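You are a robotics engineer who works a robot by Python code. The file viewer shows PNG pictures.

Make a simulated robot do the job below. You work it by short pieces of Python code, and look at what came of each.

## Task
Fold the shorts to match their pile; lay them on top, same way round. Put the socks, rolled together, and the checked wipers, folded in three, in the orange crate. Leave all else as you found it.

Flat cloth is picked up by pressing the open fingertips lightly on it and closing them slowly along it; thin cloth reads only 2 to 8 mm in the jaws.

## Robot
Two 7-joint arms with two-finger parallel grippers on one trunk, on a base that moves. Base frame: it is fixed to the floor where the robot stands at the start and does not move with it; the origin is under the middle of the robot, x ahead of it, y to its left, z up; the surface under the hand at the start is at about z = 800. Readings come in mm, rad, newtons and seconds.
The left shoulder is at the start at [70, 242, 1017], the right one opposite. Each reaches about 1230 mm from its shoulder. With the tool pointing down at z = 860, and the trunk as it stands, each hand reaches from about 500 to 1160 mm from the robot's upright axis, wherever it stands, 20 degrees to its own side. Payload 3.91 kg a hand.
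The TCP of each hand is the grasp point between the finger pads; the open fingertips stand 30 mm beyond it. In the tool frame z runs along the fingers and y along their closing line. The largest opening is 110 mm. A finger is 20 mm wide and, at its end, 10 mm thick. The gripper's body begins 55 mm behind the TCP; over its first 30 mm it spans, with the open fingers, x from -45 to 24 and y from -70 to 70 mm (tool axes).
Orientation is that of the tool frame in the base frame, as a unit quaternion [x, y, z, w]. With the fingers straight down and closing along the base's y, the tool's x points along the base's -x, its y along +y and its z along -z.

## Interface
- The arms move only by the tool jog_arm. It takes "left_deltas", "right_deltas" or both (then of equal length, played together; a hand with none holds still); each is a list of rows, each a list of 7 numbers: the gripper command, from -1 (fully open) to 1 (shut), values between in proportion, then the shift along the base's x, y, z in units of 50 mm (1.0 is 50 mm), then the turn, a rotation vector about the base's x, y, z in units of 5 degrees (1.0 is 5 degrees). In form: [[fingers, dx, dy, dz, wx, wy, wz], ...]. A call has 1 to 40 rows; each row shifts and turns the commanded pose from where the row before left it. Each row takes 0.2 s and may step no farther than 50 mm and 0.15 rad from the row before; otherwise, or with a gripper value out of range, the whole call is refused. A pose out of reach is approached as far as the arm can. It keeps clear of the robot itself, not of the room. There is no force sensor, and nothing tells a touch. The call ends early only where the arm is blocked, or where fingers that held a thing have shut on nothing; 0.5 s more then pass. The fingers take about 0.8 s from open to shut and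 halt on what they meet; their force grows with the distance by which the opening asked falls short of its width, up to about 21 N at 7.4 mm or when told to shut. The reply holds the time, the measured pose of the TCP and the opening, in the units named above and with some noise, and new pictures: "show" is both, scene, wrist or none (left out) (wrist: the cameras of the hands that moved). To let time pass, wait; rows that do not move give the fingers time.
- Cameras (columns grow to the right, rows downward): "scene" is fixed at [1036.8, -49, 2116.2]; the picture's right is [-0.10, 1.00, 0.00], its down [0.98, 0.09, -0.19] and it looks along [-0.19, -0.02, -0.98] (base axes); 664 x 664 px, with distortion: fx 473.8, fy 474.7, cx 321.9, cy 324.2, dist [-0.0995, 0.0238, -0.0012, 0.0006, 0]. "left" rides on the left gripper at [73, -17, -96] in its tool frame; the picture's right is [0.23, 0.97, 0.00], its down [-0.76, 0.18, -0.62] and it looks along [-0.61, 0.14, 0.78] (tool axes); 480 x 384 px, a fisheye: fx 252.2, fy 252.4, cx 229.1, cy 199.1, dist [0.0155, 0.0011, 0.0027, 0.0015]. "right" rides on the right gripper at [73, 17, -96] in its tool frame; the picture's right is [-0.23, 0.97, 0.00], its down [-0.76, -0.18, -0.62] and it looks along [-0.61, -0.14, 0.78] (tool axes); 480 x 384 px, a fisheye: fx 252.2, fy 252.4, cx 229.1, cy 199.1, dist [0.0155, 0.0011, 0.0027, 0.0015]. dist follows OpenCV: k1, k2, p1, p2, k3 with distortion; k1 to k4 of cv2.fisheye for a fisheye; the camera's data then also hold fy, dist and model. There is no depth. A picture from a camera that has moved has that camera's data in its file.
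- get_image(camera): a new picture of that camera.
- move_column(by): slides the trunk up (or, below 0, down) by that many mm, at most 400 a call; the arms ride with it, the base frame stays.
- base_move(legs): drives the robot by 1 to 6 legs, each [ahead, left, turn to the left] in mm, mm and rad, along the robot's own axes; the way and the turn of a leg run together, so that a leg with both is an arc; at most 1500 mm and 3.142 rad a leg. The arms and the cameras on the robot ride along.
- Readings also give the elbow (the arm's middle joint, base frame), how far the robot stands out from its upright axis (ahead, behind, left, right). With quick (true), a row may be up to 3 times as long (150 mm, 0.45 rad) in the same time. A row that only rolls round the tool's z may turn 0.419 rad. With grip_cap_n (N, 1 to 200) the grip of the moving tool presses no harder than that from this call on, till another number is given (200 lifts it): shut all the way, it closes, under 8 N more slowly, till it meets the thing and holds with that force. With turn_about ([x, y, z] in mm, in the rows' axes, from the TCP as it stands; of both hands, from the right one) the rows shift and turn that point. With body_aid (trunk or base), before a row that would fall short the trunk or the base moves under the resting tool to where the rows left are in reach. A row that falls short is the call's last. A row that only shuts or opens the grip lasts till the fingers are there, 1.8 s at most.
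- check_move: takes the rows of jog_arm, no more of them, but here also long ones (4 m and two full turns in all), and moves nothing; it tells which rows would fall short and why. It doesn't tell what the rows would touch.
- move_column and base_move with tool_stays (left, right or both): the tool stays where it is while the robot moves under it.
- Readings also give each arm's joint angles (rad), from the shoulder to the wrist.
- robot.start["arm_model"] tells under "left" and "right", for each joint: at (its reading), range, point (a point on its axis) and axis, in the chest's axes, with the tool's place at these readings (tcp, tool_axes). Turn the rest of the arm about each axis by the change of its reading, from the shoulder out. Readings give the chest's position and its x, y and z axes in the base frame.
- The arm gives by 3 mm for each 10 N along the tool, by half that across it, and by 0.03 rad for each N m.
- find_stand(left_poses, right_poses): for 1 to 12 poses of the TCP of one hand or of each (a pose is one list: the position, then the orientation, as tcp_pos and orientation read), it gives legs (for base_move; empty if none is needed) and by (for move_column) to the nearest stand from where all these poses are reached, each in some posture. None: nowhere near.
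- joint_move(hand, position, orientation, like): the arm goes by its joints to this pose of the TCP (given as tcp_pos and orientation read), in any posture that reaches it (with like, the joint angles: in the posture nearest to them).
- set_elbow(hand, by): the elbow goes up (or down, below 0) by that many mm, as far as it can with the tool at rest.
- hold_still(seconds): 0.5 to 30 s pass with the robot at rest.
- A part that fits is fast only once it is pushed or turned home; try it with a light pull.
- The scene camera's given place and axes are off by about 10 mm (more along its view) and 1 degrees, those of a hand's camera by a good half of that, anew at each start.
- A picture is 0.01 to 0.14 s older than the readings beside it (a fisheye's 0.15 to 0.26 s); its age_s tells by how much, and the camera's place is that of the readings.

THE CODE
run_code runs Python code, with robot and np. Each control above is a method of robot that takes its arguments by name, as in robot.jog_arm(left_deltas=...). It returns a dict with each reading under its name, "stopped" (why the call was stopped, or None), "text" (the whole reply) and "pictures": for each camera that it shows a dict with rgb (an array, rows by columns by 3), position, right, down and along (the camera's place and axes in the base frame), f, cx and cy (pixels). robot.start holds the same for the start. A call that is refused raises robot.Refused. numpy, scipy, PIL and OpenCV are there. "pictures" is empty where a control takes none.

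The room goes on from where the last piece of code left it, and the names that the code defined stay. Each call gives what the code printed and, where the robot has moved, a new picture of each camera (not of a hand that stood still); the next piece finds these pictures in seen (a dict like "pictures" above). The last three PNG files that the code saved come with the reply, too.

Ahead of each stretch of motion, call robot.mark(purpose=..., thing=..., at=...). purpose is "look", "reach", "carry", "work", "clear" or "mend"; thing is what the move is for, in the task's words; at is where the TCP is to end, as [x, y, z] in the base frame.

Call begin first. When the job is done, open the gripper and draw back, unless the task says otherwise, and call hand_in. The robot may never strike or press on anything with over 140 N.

Request:
begin()

```text
The code runs in /workdir/runs/start0.
clock: 0.0
left_tcp_pos: [617.1, 637.2, 941.0]
left_orientation: [0.0, 1.0, -0.001, -0.001]
left_finger_gap: 110.1
left_joint angles: [2.196, -0.18, 1.991, 1.874, -2.11, -1.161, -1.449]
left_elbow: [515.0, 179.0, 1319.0]
right_tcp_pos: [763.7, -11.0, 968.6]
right_orientation: [0.0, 1.0, -0.001, -0.001]
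right_finger_gap: 110.1
right_joint angles: [1.721, 0.494, -1.484, 1.719, -1.424, 1.705, -1.901]
right_elbow: [557.0, -467.0, 1094.0]
trunk travel left (down, up): [-462.0, 478.0]
robot x, y, heading: [-1.3, -4.4, -0.001]
stands out: [820.0, 270.0, 710.0, 550.0]
chest position: [10.6, 0.4, 1015.8]
chest axes: [[0.9999, -0.0002, -0.0104], [0.0002, 1.0, -0.0004], [0.0104, 0.0004, 0.9999]]
at 0 s; pictures: scene, right, left
```

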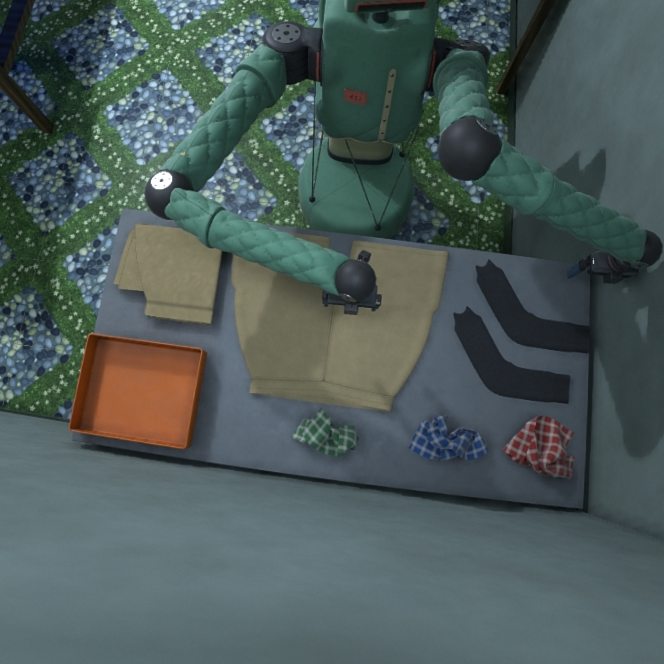

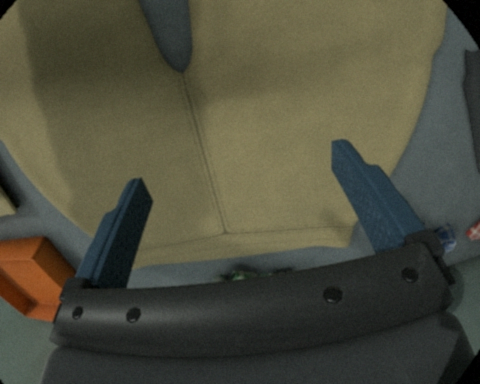

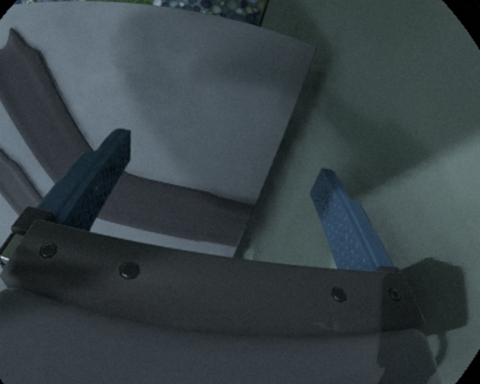

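```python
import numpy as np, cv2
from PIL import Image
print(robot.start.keys())
p=robot.start['pictures']
for k,v in p.items():
    print(k,{a:b for a,b in v.items() if a!='rgb'})
print(robot.start['arm_model'])
im=p['scene']['rgb']
def crop(im,x0,y0,x1,y1,s,name):
    c=cv2.resize(im[y0:y1,x0:x1],None,fx=s,fy=s,interpolation=cv2.INTER_CUBIC)
    Image.fromarray(c).save(name)
crop(im,60,190,260,460,4,'a.png')
crop(im,210,200,470,470,4,'b.png')
crop(im,390,230,610,510,4,'c.png')
```

```text
dict_keys(['stopped', 'text', 'clock', 'left_tcp_pos', 'left_orientation', 'left_finger_gap', 'left_joint angles', 'left_elbow', 'right_tcp_pos', 'right_orientation', 'right_finger_gap', 'right_joint angles', 'right_elbow', 'trunk travel left (down, up)', 'robot x, y, heading', 'stands out', 'chest position', 'chest axes', 'pictures', 'arm_model'])
scene {'position': array([1036.8,  -49. , 2116.2]), 'right': array([-0.0963,  0.9954,  0.    ]), 'down': array([ 0.9768,  0.0945, -0.1922]), 'along': array([-0.1913, -0.0185, -0.9814]), 'f': 473.8, 'cx': 321.9, 'cy': 324.2, 'fy': 474.7, 'dist': array([-0.0995,  0.0238, -0.0012,  0.0006,  0.    ]), 'model': 'radial', 'age_s': 0.053}
right {'position': array([ 690.6,    4.5, 1064.4]), 'right': array([ 0.2272,  0.9738, -0.0023]), 'down': array([ 0.7617, -0.1762,  0.6236]), 'along': array([ 0.6068, -0.1434, -0.7818]), 'f': 252.2, 'cx': 229.1, 'cy': 199.1, 'fy': 252.4, 'dist': array([0.0155, 0.0011, 0.0027, 0.0015]), 'model': 'fisheye', 'age_s': 0.21}
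left {'position': array([ 544.8,  621.4, 1036.1]), 'right': array([-0.2266,  0.974 , -0.0018]), 'down': array([0.7622, 0.1785, 0.6222]), 'along': array([ 0.6063,  0.1396, -0.7829]), 'f': 252.2, 'cx': 229.1, 'cy': 199.1, 'fy': 252.4, 'dist': array([0.0155, 0.0011, 0.0027, 0.0015]), 'model': 'fisheye', 'age_s': 0.156}
{'left': {'at': [2.1958, -0.17994, 1.99212, 1.87518, -2.10975, -1.16117, -1.4488], 'range': [[-1.15192, 2.96706], [-0.40143, 2.56563], [-2.56563, 2.56563], [0.03491, 2.51327], [-2.86234, 2.86234], [-2.00713, 2.00713], [-3.00197, 3.00197]], 'point': [[59.4, 155.4, 1.4], [59.4, 242.1, 1.5], [187.8, 213.0, 96.2], [501.5, 178.5, 308.6], [552.8, 327.6, 263.4], [593.4, 636.6, 128.9], [594.5, 636.6, 73.9]], 'axis': [[0.0, -1.0, -0.0004], [-0.5935, -0.0003, 0.8048], [-0.7919, 0.1792, -0.5838], [-0.4827, 0.4021, 0.7781], [-0.1197, -0.9103, 0.3962], [0.9923, -0.1221, 0.0191], [-0.0192, 0.0001, 0.9998]], 'slides': [False, False, False, False, False, False, False], 'tcp': [597.1, 636.6, -61.0], 'tool_axes': [[-0.9998, 0.0004, -0.0192], [0.0004, 1.0, -0.0001], [0.0192, -0.0001, -0.9998]]}, 'right': {'at': [1.72124, 0.49428, -1.48336, 1.71967, -1.42419, 1.70466, -1.90101], 'range': [[-1.15192, 2.96706], [-0.40143, 2.56563], [-2.56563, 2.56563], [0.03491, 2.51327], [-2.86234, 2.86234], [-2.00713, 2.00713], [-3.00197, 3.00197]], 'point': [[59.4, -156.3, 1.3], [59.4, -242.9, 1.3], [200.3, -319.9, 24.1], [546.1, -467.0, 83.4], [631.4, -329.8, 111.8], [739.5, -11.6, 159.2], [740.6, -11.6, 104.2]], 'axis': [[0.0, -1.0, -0.0004], [0.1601, 0.0004, -0.9871], [0.8689, -0.4745, 0.1408], [-0.2004, -0.0773, 0.9767], [0.3186, 0.9375, 0.1396], [-0.9458, 0.3242, -0.0189], [0.0199, -0.0003, -0.9998]], 'slides': [False, False, False, False, False, False, False], 'tcp': [743.3, -11.6, -30.8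], 'tool_axes': [[-0.9998, 0.0, -0.0199], [0.0, 1.0, -0.0003], [0.0199, -0.0003, -0.9998]]}}
at 0 s; pictures: a.png, b.png, c.png
```

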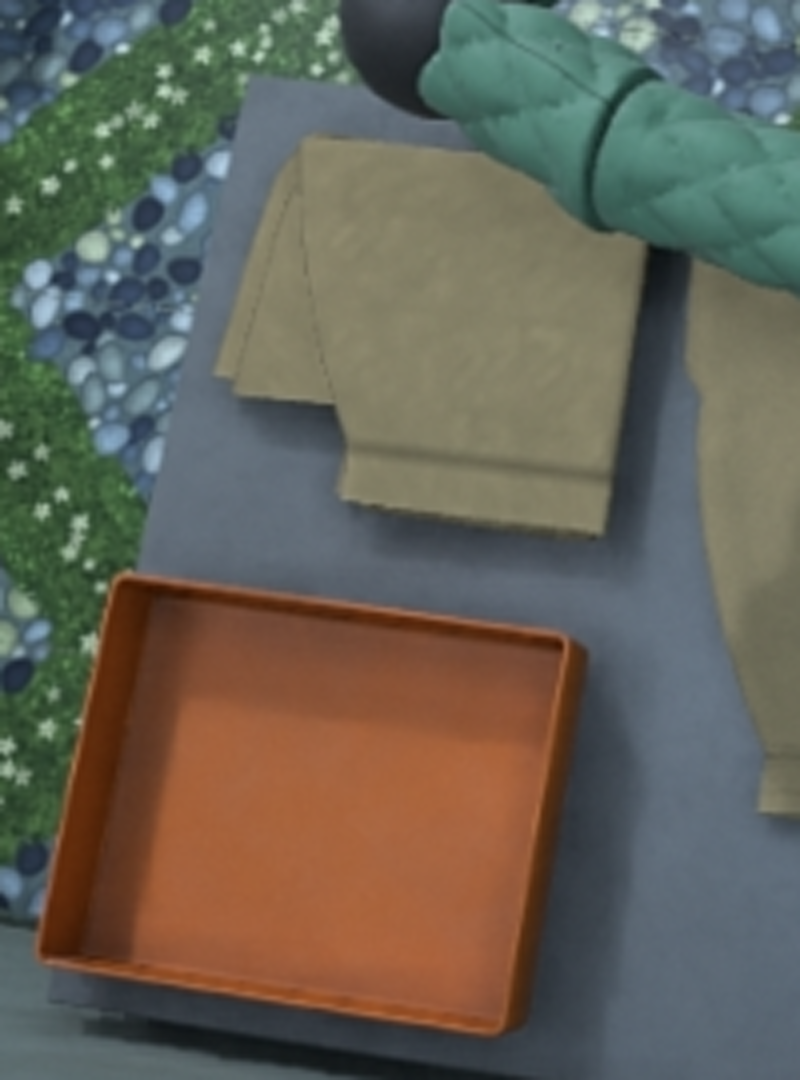

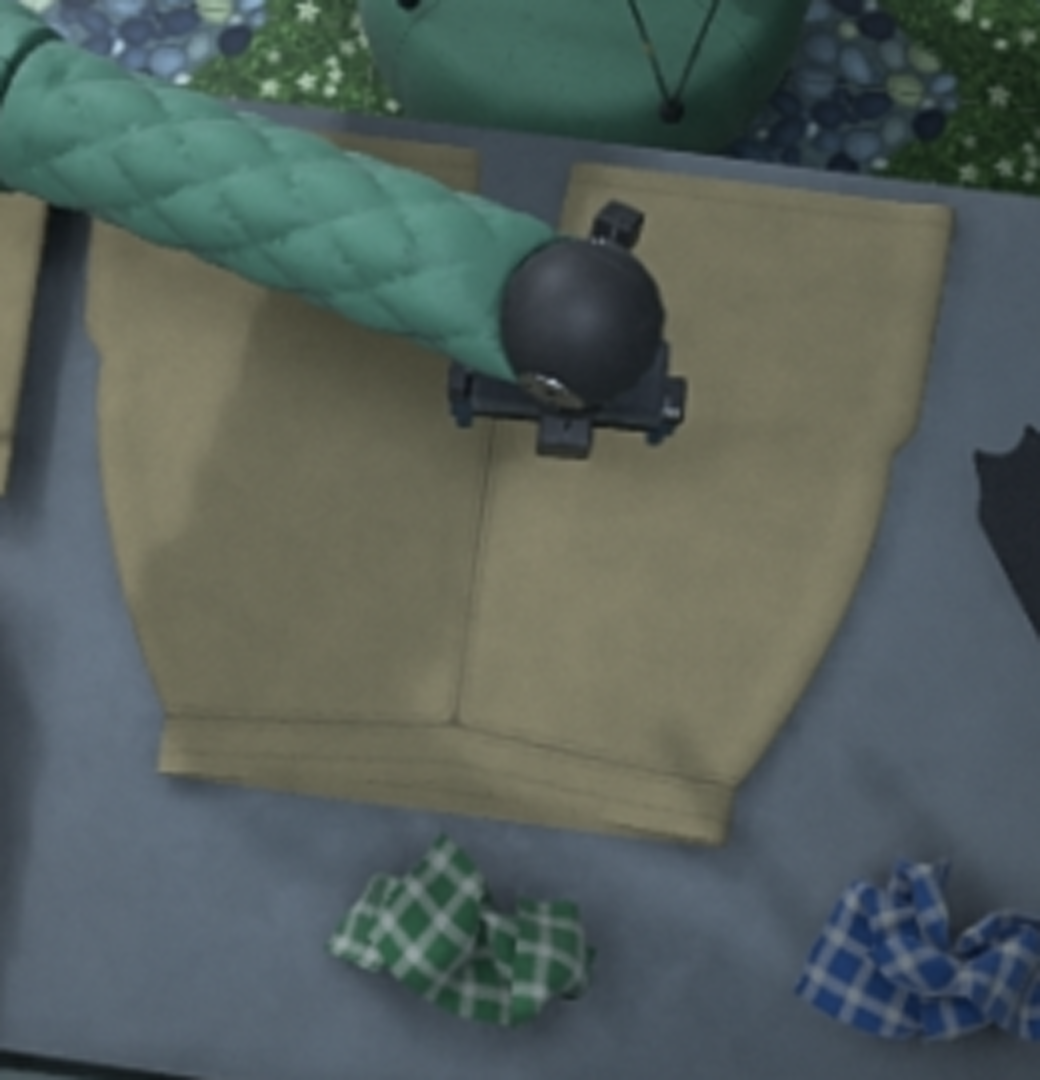

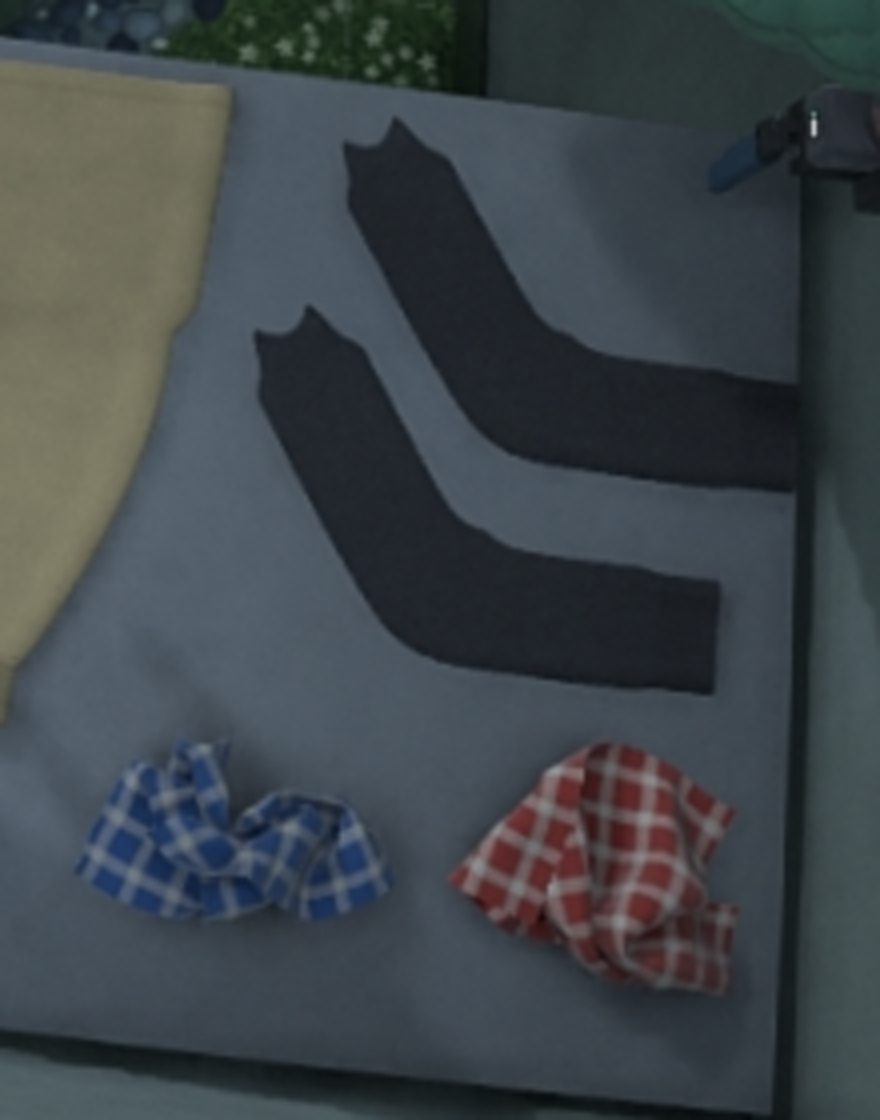

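```python
from scipy.spatial.transform import Rotation as Rot
def proj(c,P):
    P=np.asarray(P,float); sh=P.shape[:-1]; P=P.reshape(-1,3)-c['position']
    x=P@c['right'];y=P@c['down'];z=P@c['along']; d=c['dist']
    if c['model']=='fisheye':
        r=np.hypot(x,y); th=np.arctan2(r,z); t=th*(1+d[0]*th**2+d[1]*th**4+d[2]*th**6+d[3]*th**8)
        s=t/np.maximum(r,1e-9); u=x*s;v=y*s
    else:
        a=x/z;b=y/z;r2=a*a+b*b;k=1+d[0]*r2+d[1]*r2**2+d[4]*r2**3
        u=a*k+2*d[2]*a*b+d[3]*(r2+2*a*a); v=b*k+d[2]*(r2+2*b*b)+2*d[3]*a*b
    return np.stack([u*c['f']+c['cx'],v*c['fy']+c['cy']],-1).reshape(*sh,2)
def ray(c,uv):
    K=np.array([[c['f'],0,c['cx']],[0,c['fy'],c['cy']],[0,0,1]]); uv=np.array(uv,float).reshape(-1,1,2)
    if c['model']=='fisheye':
        d=c['dist']; q=(uv.reshape(-1,2)-[c['cx'],c['cy']])/[c['f'],c['fy']]; t=np.hypot(*q.T); th=t.copy()
        for i in range(20): th=t/(1+d[0]*th**2+d[1]*th**4+d[2]*th**6+d[3]*th**8)
        s=np.sin(th)/np.maximum(t,1e-9); v=np.c_[q*s[:,None],np.cos(th)]
    else:
        n=cv2.undistortPointsIter(uv,K,np.array(c['dist']),None,None,(3,50,1e-8)).reshape(-1,2); v=np.c_[n,np.ones(len(n))]
    v=v@np.array([c['right'],c['down'],c['along']]); return v/np.linalg.norm(v,axis=1)[:,None]
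def bp(c,uv,z=800):
    r=ray(c,uv); return c['position']+r*((z-c['position'][2])/r[:,2])[:,None]
def ortho(c,x0,x1,y0,y1,s=1.0,z=800,name=None,grid=50,gain=1.0,rgb=None):
    # picture: right = +y, down = +x
    xs=np.arange(x0,x1,1/s);ys=np.arange(y0,y1,1/s)
    Y,X=np.meshgrid(ys,xs); uv=proj(c,np.stack([X,Y,np.full_like(X,z)],-1)).astype(np.float32)
    o=cv2.remap(c['rgb'] if rgb is None else rgb,uv[...,0],uv[...,1],cv2.INTER_CUBIC)
    o=np.clip(o*float(gain),0,255).astype(np.uint8)
    if grid:
        g=o.copy()
        for x in range(int(np.ceil(x0/grid)*grid),int(x1),grid):
            cv2.line(g,(0,int((x-x0)*s)),(g.shape[1],int((x-x0)*s)),(255,255,0),1)
        for y in range(int(np.ceil(y0/grid)*grid),int(y1),grid):
            cv2.line(g,(int((y-y0)*s),0),(int((y-y0)*s),g.shape[0]),(255,255,0),1)
        o=cv2.addWeighted(o,.8,g,.2,0)
        for x in range(int(np.ceil(x0/grid)*grid),int(x1),grid): cv2.putText(o,str(x),(0,int((x-x0)*s)+4),0,.4,(255,255,255),1)
        for y in range(int(np.ceil(y0/grid)*grid),int(y1),grid): cv2.putText(o,str(y),(int((y-y0)*s)-12,10),0,.4,(255,255,255),1)
    if name: Image.fromarray(o).save(name)
    return o
S0=robot.start['pictures']
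ims=[robot.get_image(camera='scene')['pictures']['scene']['rgb'].astype(float) for i in range(8)]
avg=np.mean(ims,0).astype(np.uint8)
sc0=dict(S0['scene']);sc0['rgb']=avg
ortho(sc0,380,1250,-850,750,1.0,name='a.png',gain=1.3)
ortho(S0['right'],450,1150,-450,400,1.2,name='b.png',gain=1.3)
ortho(S0['left'],450,1150,200,800,1.2,name='c.png',gain=1.5)
```

```text
at 0 s; pictures: a.png, b.png, c.png
```

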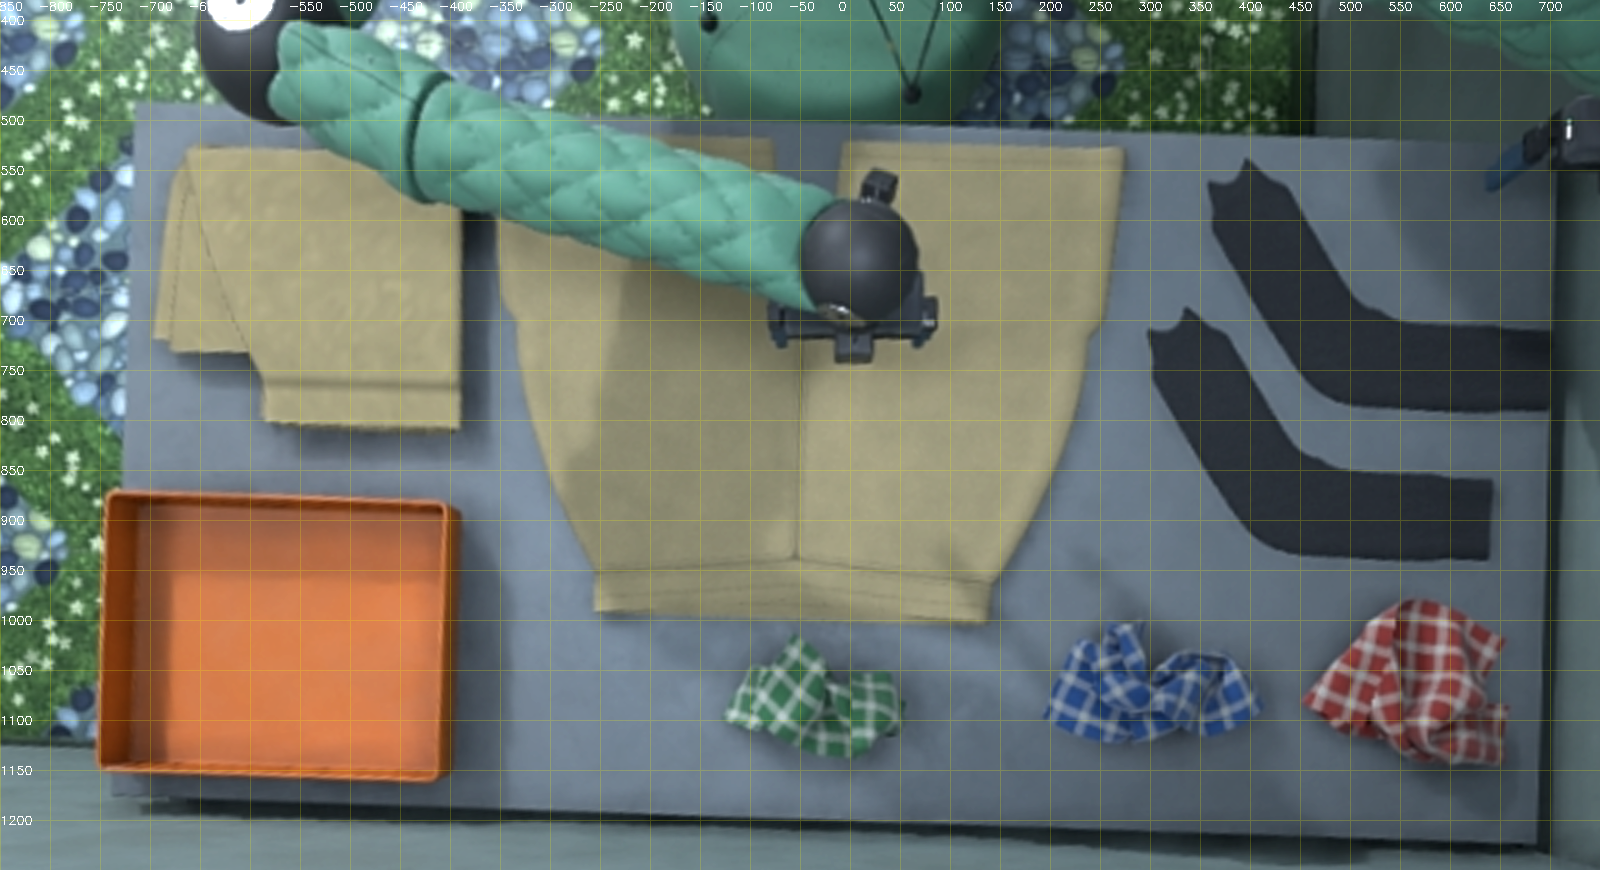

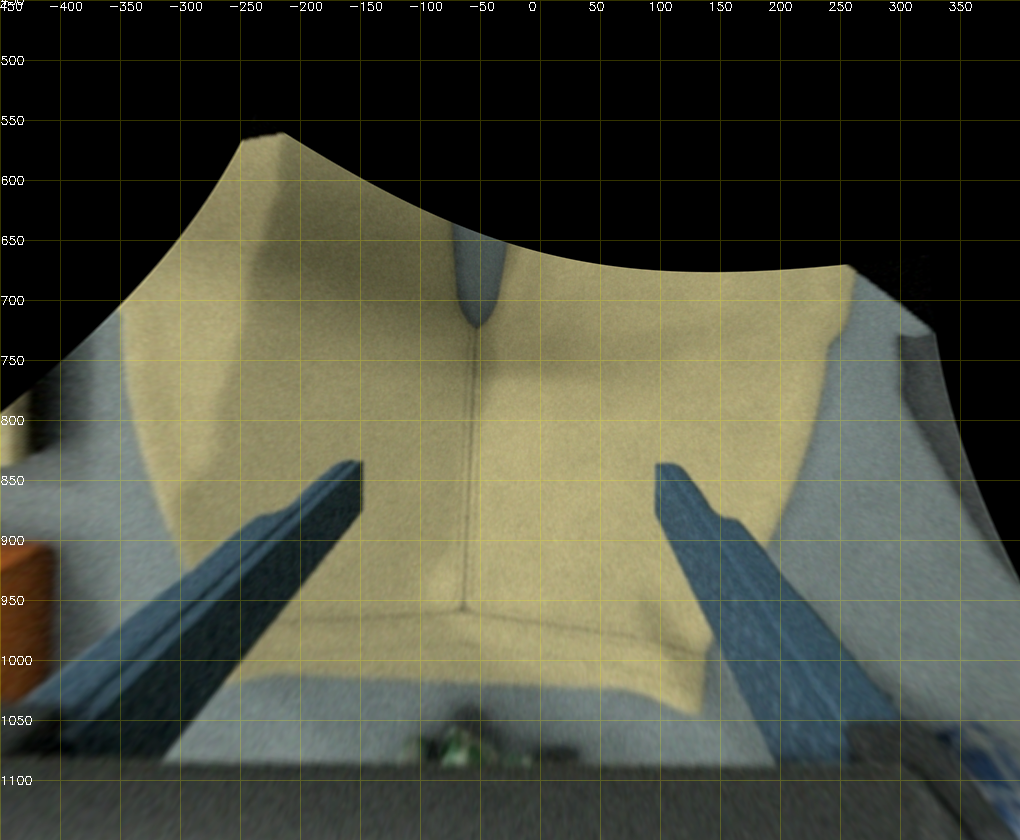

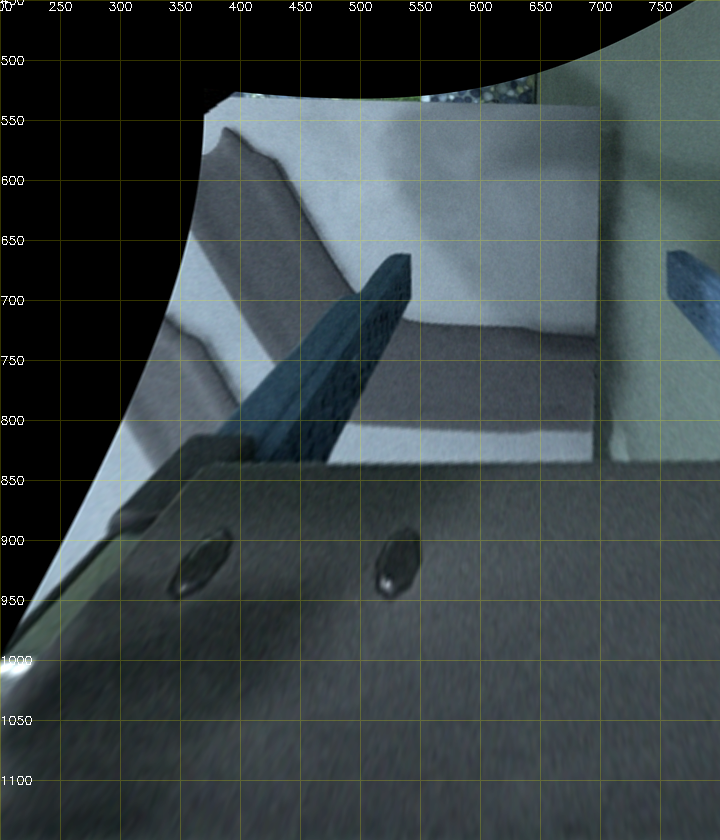

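```python
import time
ims=[robot.get_image(camera='scene')['pictures']['scene']['rgb'].astype(float) for i in range(8)]
r=robot.get_image(camera='right'); print(r['text'])
o=ortho(sc0,480,880,-740,-320,2.6,z=830,grid=0)
o=np.clip((o.astype(float)-40)*2.0,0,255).astype(np.uint8); Image.fromarray(o).save('a.png')
R_=np.mean([robot.get_image(camera='right')['pictures']['right']['rgb'].astype(float) for i in range(4)],0)
L_=np.mean([robot.get_image(camera='left')['pictures']['left']['rgb'].astype(float) for i in range(4)],0)
crop(np.clip(R_*1.4,0,255).astype(np.uint8),0,0,480,384,3,'b.png')
crop(np.clip(L_*1.7,0,255).astype(np.uint8),0,0,480,384,3,'c.png')
print(bp(sc0,[[513,200],[516,50]],0), bp(sc0,[[10,412],[60,417]],0))
print(robot.check_move(right_deltas=[[-1,4,2,-2,0,0,0]]))
```

```text
taken
[[ -82.35562643  784.68277814    0.        ]
 [-976.26756231  810.12562732    0.        ]] [[ 1172.32841028 -1476.92566167     0.        ]
 [ 1165.65091314 -1230.14336363     0.        ]]
{'stopped': None, 'text': 'every row is in reach', 'every row is in reach': '', 'pictures': {}}
at 0 s; pictures: scene, a.png, b.png, c.png
```

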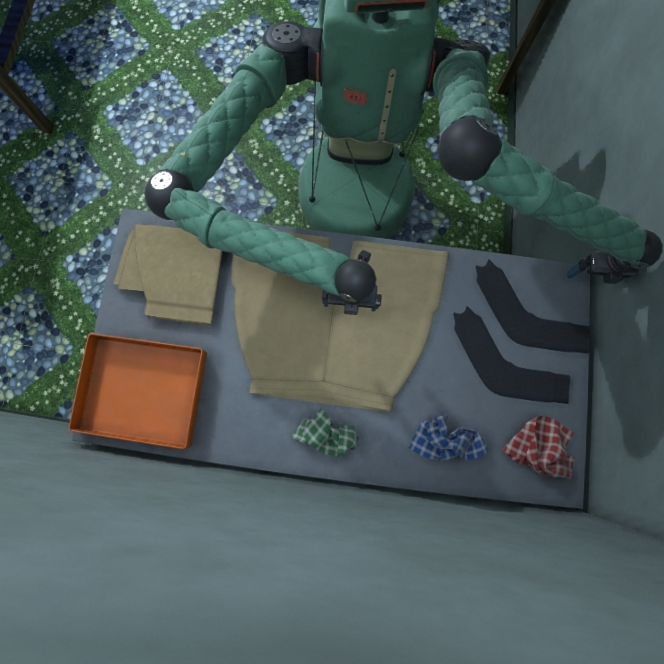

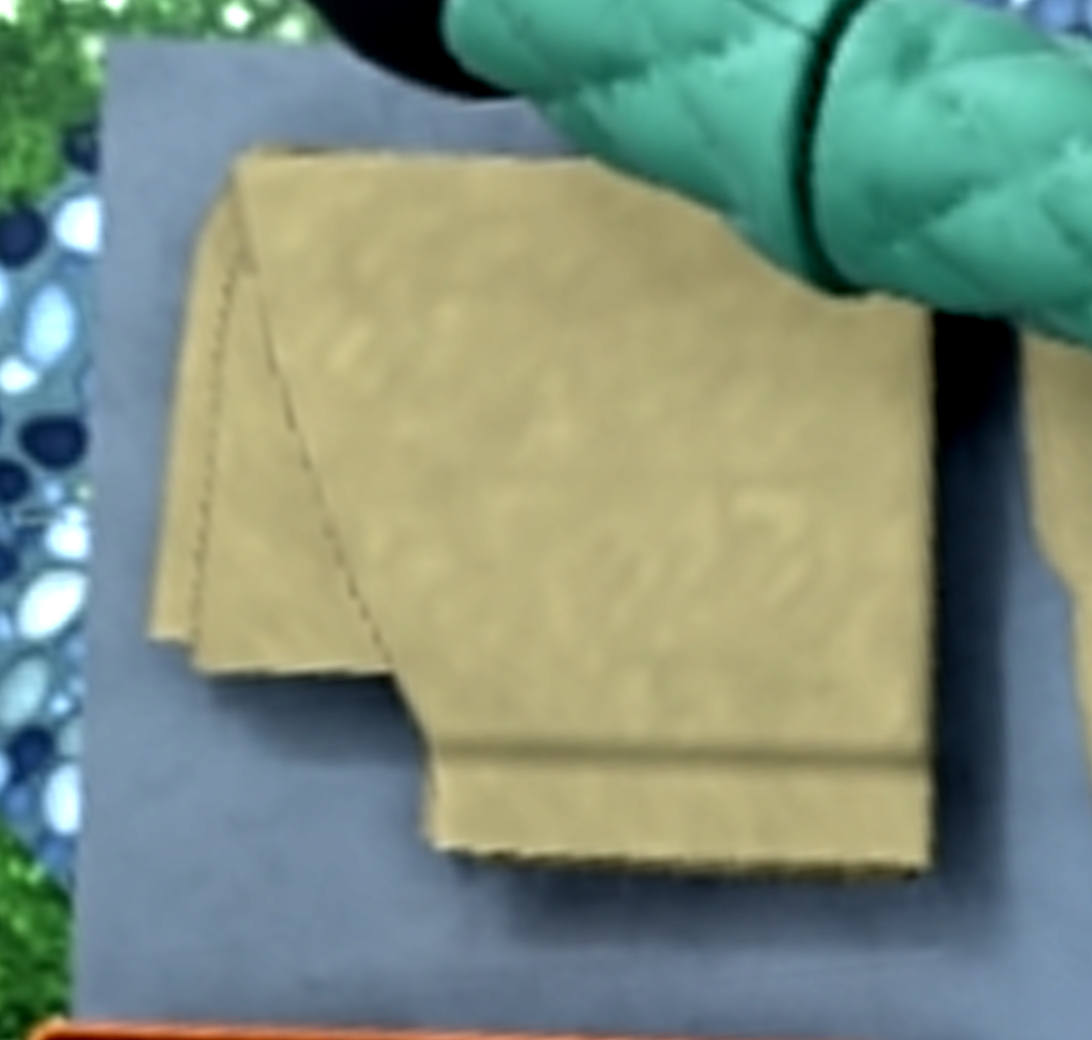

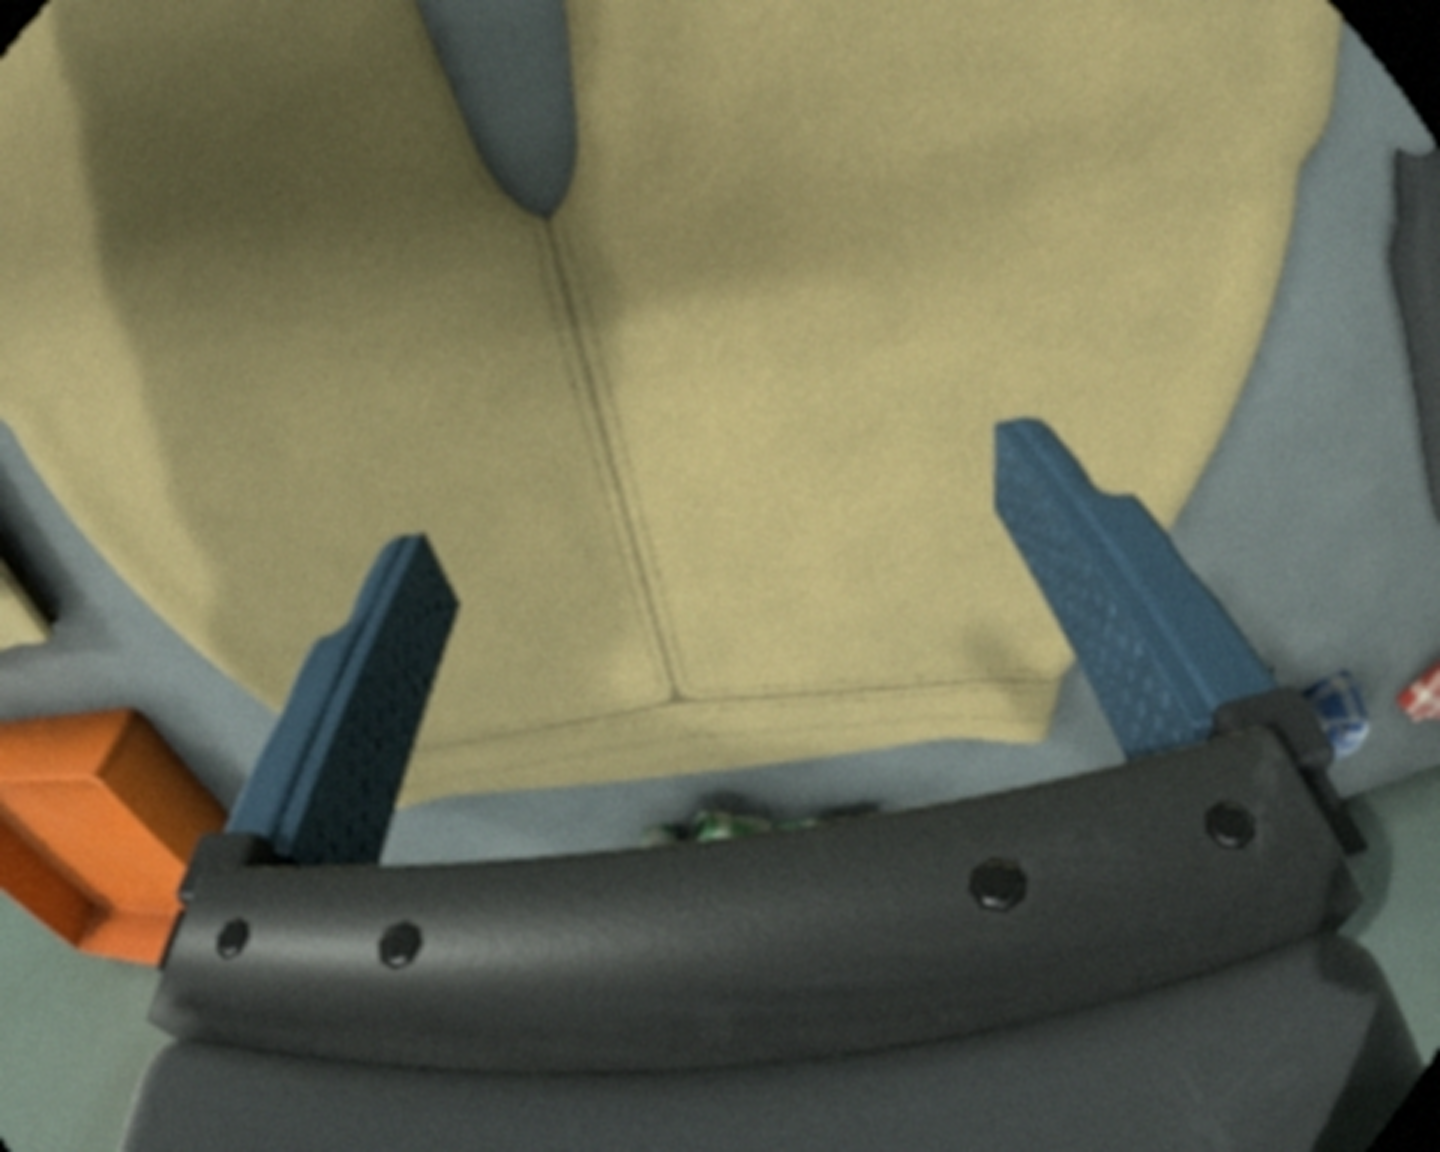

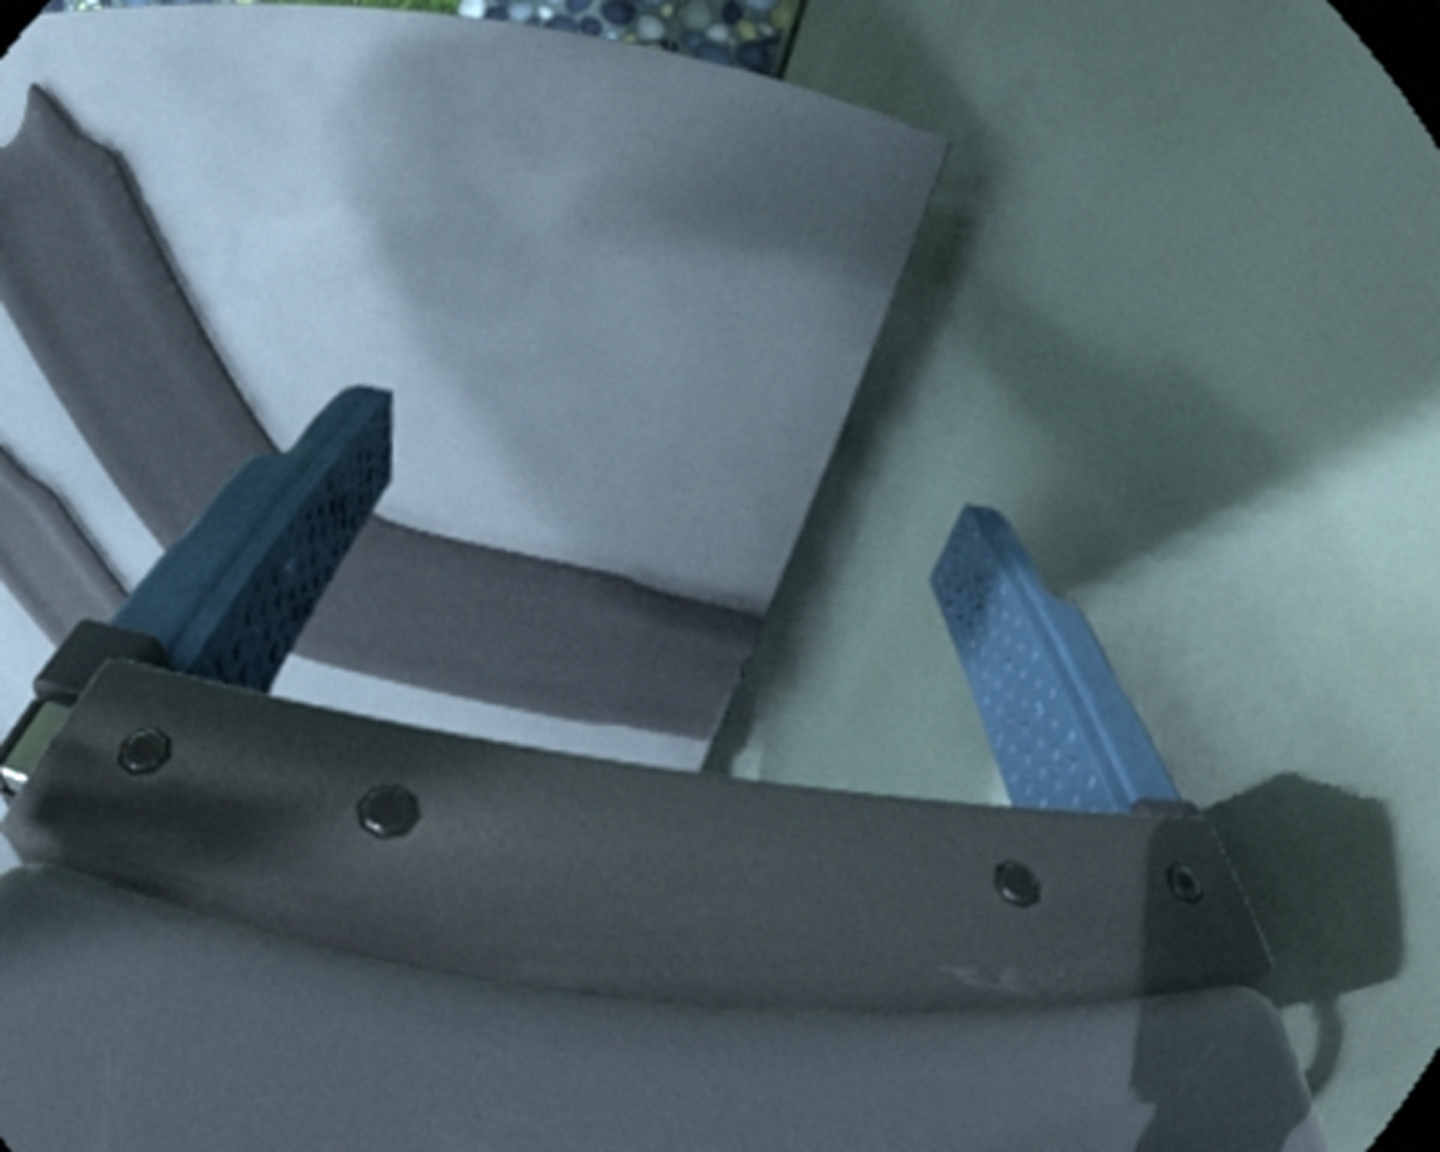

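```python
from scipy.optimize import least_squares
AM=robot.start['arm_model']
def chest(st): return np.array(st['chest position']),np.array(st['chest axes']).T
def fk(h,q,st):
    m=AM[h]; R=np.eye(3);t=np.zeros(3);pts=[];axs=[]
    for i in range(7):
        p=np.array(m['point'][i]);a=np.array(m['axis'][i]);a=a/np.linalg.norm(a)
        pts.append(R@p+t);axs.append(R@a)
        Ri=Rot.from_rotvec(a*(q[i]-m['at'][i])).as_matrix()
        t=R@(p-Ri@p)+t;R=R@Ri
    c,C=chest(st)
    return C@(R@np.array(m['tcp'])+t)+c, C@R@np.array(m['tool_axes']).T, np.array(pts)@C.T+c, np.array(axs)@C.T
st=robot.start
for h in('left','right'): print(np.round(fk(h,st[h+'_joint angles'],st)[0]),np.round(fk(h,st[h+'_joint angles'],st)[2]))
CAL={'scene':np.zeros(6),'left':np.zeros(6),'right':np.zeros(6)}
def fix(c,name,d=None):
    d=CAL[name] if d is None else d
    A=np.array([c['right'],c['down'],c['along']]).T
    u,s,vt=np.linalg.svd(A);A=u@vt
    o=dict(c);o['position']=c['position']+A@d[:3];B=A@Rot.from_rotvec(np.radians(d[3:])).as_matrix()
    o['right'],o['down'],o['along']=B.T;return o
def px(u,v,s,x0=0,y0=0): return np.array([x0+(u+.5)/s-.5,y0+(v+.5)/s-.5])
def tool(st,h,p): return np.array(st[h+'_tcp_pos'])+Rot.from_quat(st[h+'_orientation']).apply(p)
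KN=[] # known: name,cam,uv,P,sigma
for h,ob in(('right',[(997,427,10,55),(997,510,-10,55),(424,535,10,-55),(459,603,-10,-55)]),('left',[(390,392,10,-55),(390,485,-10,-55),(968,506,10,55),(931,580,-10,55)])):
    for u,v,x,y in ob:
        KN.append((h,S0[h],px(u,v,3),tool(st,h,[x,y,30]),1.5)); print(h,px(u,v,3),proj(S0[h],KN[-1][3]))
KN.append(('scene',sc0,px(583,320,4,210,200),fk('right',st['right_joint angles'],st)[2][5],1.0))
KN.append(('scene',sc0,np.array([470,148.]),np.array(st['left_elbow']),1.5))
KN.append(('scene',sc0,np.array([169,195.]),np.array(st['right_elbow']),1.5))
KN.append(('scene',sc0,px(712,180,4,390,230),tool(st,'left',[0,-58,30]),1.5))
for k in KN[-4:]: print(k[2],proj(k[1],k[3]))
A_=lambda u,v:('scene',sc0,px(u,v,4,60,190));B_=lambda u,v:('scene',sc0,px(u,v,4,210,200));C_=lambda u,v:('scene',sc0,px(u,v,4,390,230))
Rr=lambda u,v:('right',S0['right'],px(u,v,3));Ll=lambda u,v:('left',S0['left'],px(u,v,3))
PT=[(4,[B_(457,720),Rr(677,698)]),(3,[B_(893,455),Rr(1303,165)]),(None,[B_(723,843),Rr(1047,741)]),
(2,[C_(396,117),Ll(35,85)]),(3,[C_(447,157),Ll(118,150)]),(2,[C_(798,384),Ll(763,615)]),(2,[C_(795,492),Ll(722,738)]),(2,[C_(255,331),Rr(1396,153)]),
(None,[A_(572,635),Rr(98,773)]),(0,[A_(586,650),Rr(135,712)]),(None,[A_(604,535),Rr(50,640)])]
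ZT=[800.,10.]
def BA():
    P0=np.array([bp(fix(o[0][1],o[0][0]),o[0][2],805)[0] for z,o in PT])
    def f(x):
        d={'scene':x[:6],'left':x[6:12],'right':x[12:18]};zt=x[18];P=x[19:].reshape(-1,3)
        r=[x[:6]/[8,8,14,.8,.8,.8],x[6:12]/[3,3,3,.5,.5,.5],x[12:18]/[3,3,3,.5,.5,.5],[(zt-ZT[0])/ZT[1]]]
        for n,c,uv,Q,s in KN: r.append((proj(fix(c,n,d[n]),Q)-uv)/s)
        for (z,o),Q in zip(PT,P):
            if z is not None: r.append([(Q[2]-zt-z)/2])
            for n,c,uv in o: r.append((proj(fix(c,n,d[n]),Q)-uv)/(.6 if n=='scene' else 1.2))
        return np.concatenate(r)
    s=least_squares(f,np.r_[CAL['scene'],CAL['left'],CAL['right'],ZT[0],P0.ravel()],loss='soft_l1')
    x=s.x;CAL.update(scene=x[:6],left=x[6:12],right=x[12:18]);np.set_printoptions(precision=2,suppress=True)
    print(CAL,x[18],s.cost,np.abs(s.fun).max());print(x[19:].reshape(-1,3));return s
s=BA();print(s.fun)
```

```text
[607. 637. 949.] [[  70.  156. 1017.]
 [  70.  242. 1017.]
 [ 199.  213. 1110.]
 [ 515.  179. 1319.]
 [ 566.  328. 1274.]
 [ 606.  637. 1139.]
 [ 606.  637. 1084.]]
[754. -11. 977.] [[  70. -156. 1017.]
 [  70. -243. 1017.]
 [ 211. -319. 1038.]
 [ 558. -467. 1094.]
 [ 643. -329. 1121.]
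 [ 752.  -11. 1167.]
 [ 752.  -11. 1112.]]
right [332. 142.] [324.17527222 131.9138114 ]
right [332.         169.66666667] [325.08038682 162.00808684]
right [141. 178.] [140.15471458 169.61847739]
right [152.66666667 200.66666667] [152.70472173 194.92140027]
left [129.66666667 130.33333333] [134.91281138 131.59332248]
left [129.66666667 161.33333333] [133.94462546 161.93938747]
left [322.33333333 168.33333333] [320.01162097 169.6220437 ]
left [310. 193.] [307.31933955 195.05692015]
[355.375 279.625] [353.14765445 279.85641982]
[470. 148.] [468.31926602 146.89818662]
[169. 195.] [165.89015994 192.32022193]
[567.625 274.625] [567.43415837 280.05524459]
{'scene': array([ -0.26, -22.61, -15.2 ,  -1.43,  -0.41,   0.65]), 'left': array([ 1.04,  0.1 ,  4.52, -0.03, -0.22,  0.41]), 'right': array([-2.01, -4.77,  3.9 ,  0.22, -0.07, -0.16])} 795.8296069554235 15.66472041619349 2.8263902135706456
[[ 948.6   -63.97  799.31]
 [ 733.61  233.66  799.3 ]
 [1018.7   125.99  810.69]
 [ 556.41  392.26  798.11]
 [ 582.41  431.86  797.89]
 [ 730.87  696.23  798.53]
 [ 809.72  697.47  796.98]
 [ 726.12  292.39  797.78]
 [ 896.99 -402.09  852.14]
 [ 901.   -406.55  796.49]
 [ 821.09 -397.03  820.34]]
[-0.03 -2.83 -1.09 -1.79 -0.51  0.81  0.35  0.03  1.51 -0.06 -0.44  0.82
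 -0.67 -1.59  1.3   0.45 -0.15 -0.32 -0.42 -0.64 -1.33 -0.5   0.53  0.18
 -0.31  1.02  1.63  0.68 -0.18  0.37  0.02 -0.37 -0.38 -0.75  0.73  0.43
 -0.69 -0.67 -1.    0.18 -1.33  0.76 -0.23 -0.26 -0.17 -0.27  0.26  0.31
  0.24  0.42 -0.13 -0.48  0.11 -0.49  0.09  0.62 -0.13  0.14  0.    0.58
 -0.09 -0.38 -0.47  0.34 -0.   -0.31  0.01  0.35 -1.27  0.12  0.79  0.11
 -0.42  0.39 -0.21 -0.39  0.18 -0.03 -0.18  0.32  0.24 -0.26  0.21  0.41
 -0.68 -0.17  0.33 -0.17  0.05  0.31 -0.42  0.12  0.33 -0.43 -0.17]
at 0 s; pictures: none, as the robot has not moved
```

```python
Rt=Rot.from_rotvec([0,0.0104,0])
KN[8]=('scene',sc0,px(583,320,4,210,200),tool(st,'right',[0,0,-190]),1.0)
KN[9]=('scene',sc0,np.array([470,148.]),Rt.apply(st['left_elbow']),2.5)
KN[10]=('scene',sc0,np.array([169,195.]),Rt.apply(st['right_elbow']),2.5)
s=BA();print(s.fun)
ZTAB=s.x[18]
ortho(fix(sc0,'scene'),450,1270,-800,750,1.0,z=ZTAB,name='a.png',gain=1.3)
```

```text
{'scene': array([-3.77,  8.78, -8.5 , -0.2 , -0.2 ,  0.45]), 'left': array([ 1.11,  0.12,  4.77, -0.  , -0.27,  0.44]), 'right': array([-2.98, -5.27,  4.85, -0.03,  0.35, -0.19])} 795.9419836569407 11.942999036125729 1.7553550961083964
[[ 950.06  -62.08  799.55]
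 [ 734.22  234.15  799.19]
 [1019.22  126.91  812.09]
 [ 556.3   392.74  798.38]
 [ 582.31  432.21  798.1 ]
 [ 730.6   695.74  798.69]
 [ 809.35  696.52  796.96]
 [ 726.52  292.76  797.82]
 [ 900.14 -398.04  851.2 ]
 [ 903.41 -401.9   796.62]
 [ 824.08 -393.35  819.71]]
[-0.47  1.1  -0.61 -0.25 -0.25  0.56  0.37  0.04  1.59 -0.   -0.54  0.88
 -0.99 -1.76  1.62 -0.06  0.69 -0.39 -0.41 -0.25 -1.54 -0.29  0.38 -0.41
 -0.62  0.46  1.43  0.6  -0.16  0.32  0.07 -0.22 -0.41 -0.6   0.75  0.16
  1.13 -0.64  0.34  0.09 -0.13  0.78 -0.74 -0.2  -0.37 -0.27  0.48  0.22
  0.12  0.48 -0.43 -0.54  0.34 -0.22  0.04  0.27 -0.06  0.22 -0.05  0.51
 -0.02 -0.34 -0.42  0.28 -0.08 -0.25  0.06  0.37 -1.    0.15  0.68  0.06
 -0.49  0.77 -0.2  -0.71  0.06 -0.06 -0.07  0.01  0.1  -0.01  0.01  0.01
 -0.01 -0.    0.34 -0.26 -0.09  0.6  -0.34  0.04  0.09 -0.12 -0.04]
at 0 s; pictures: a.png
```

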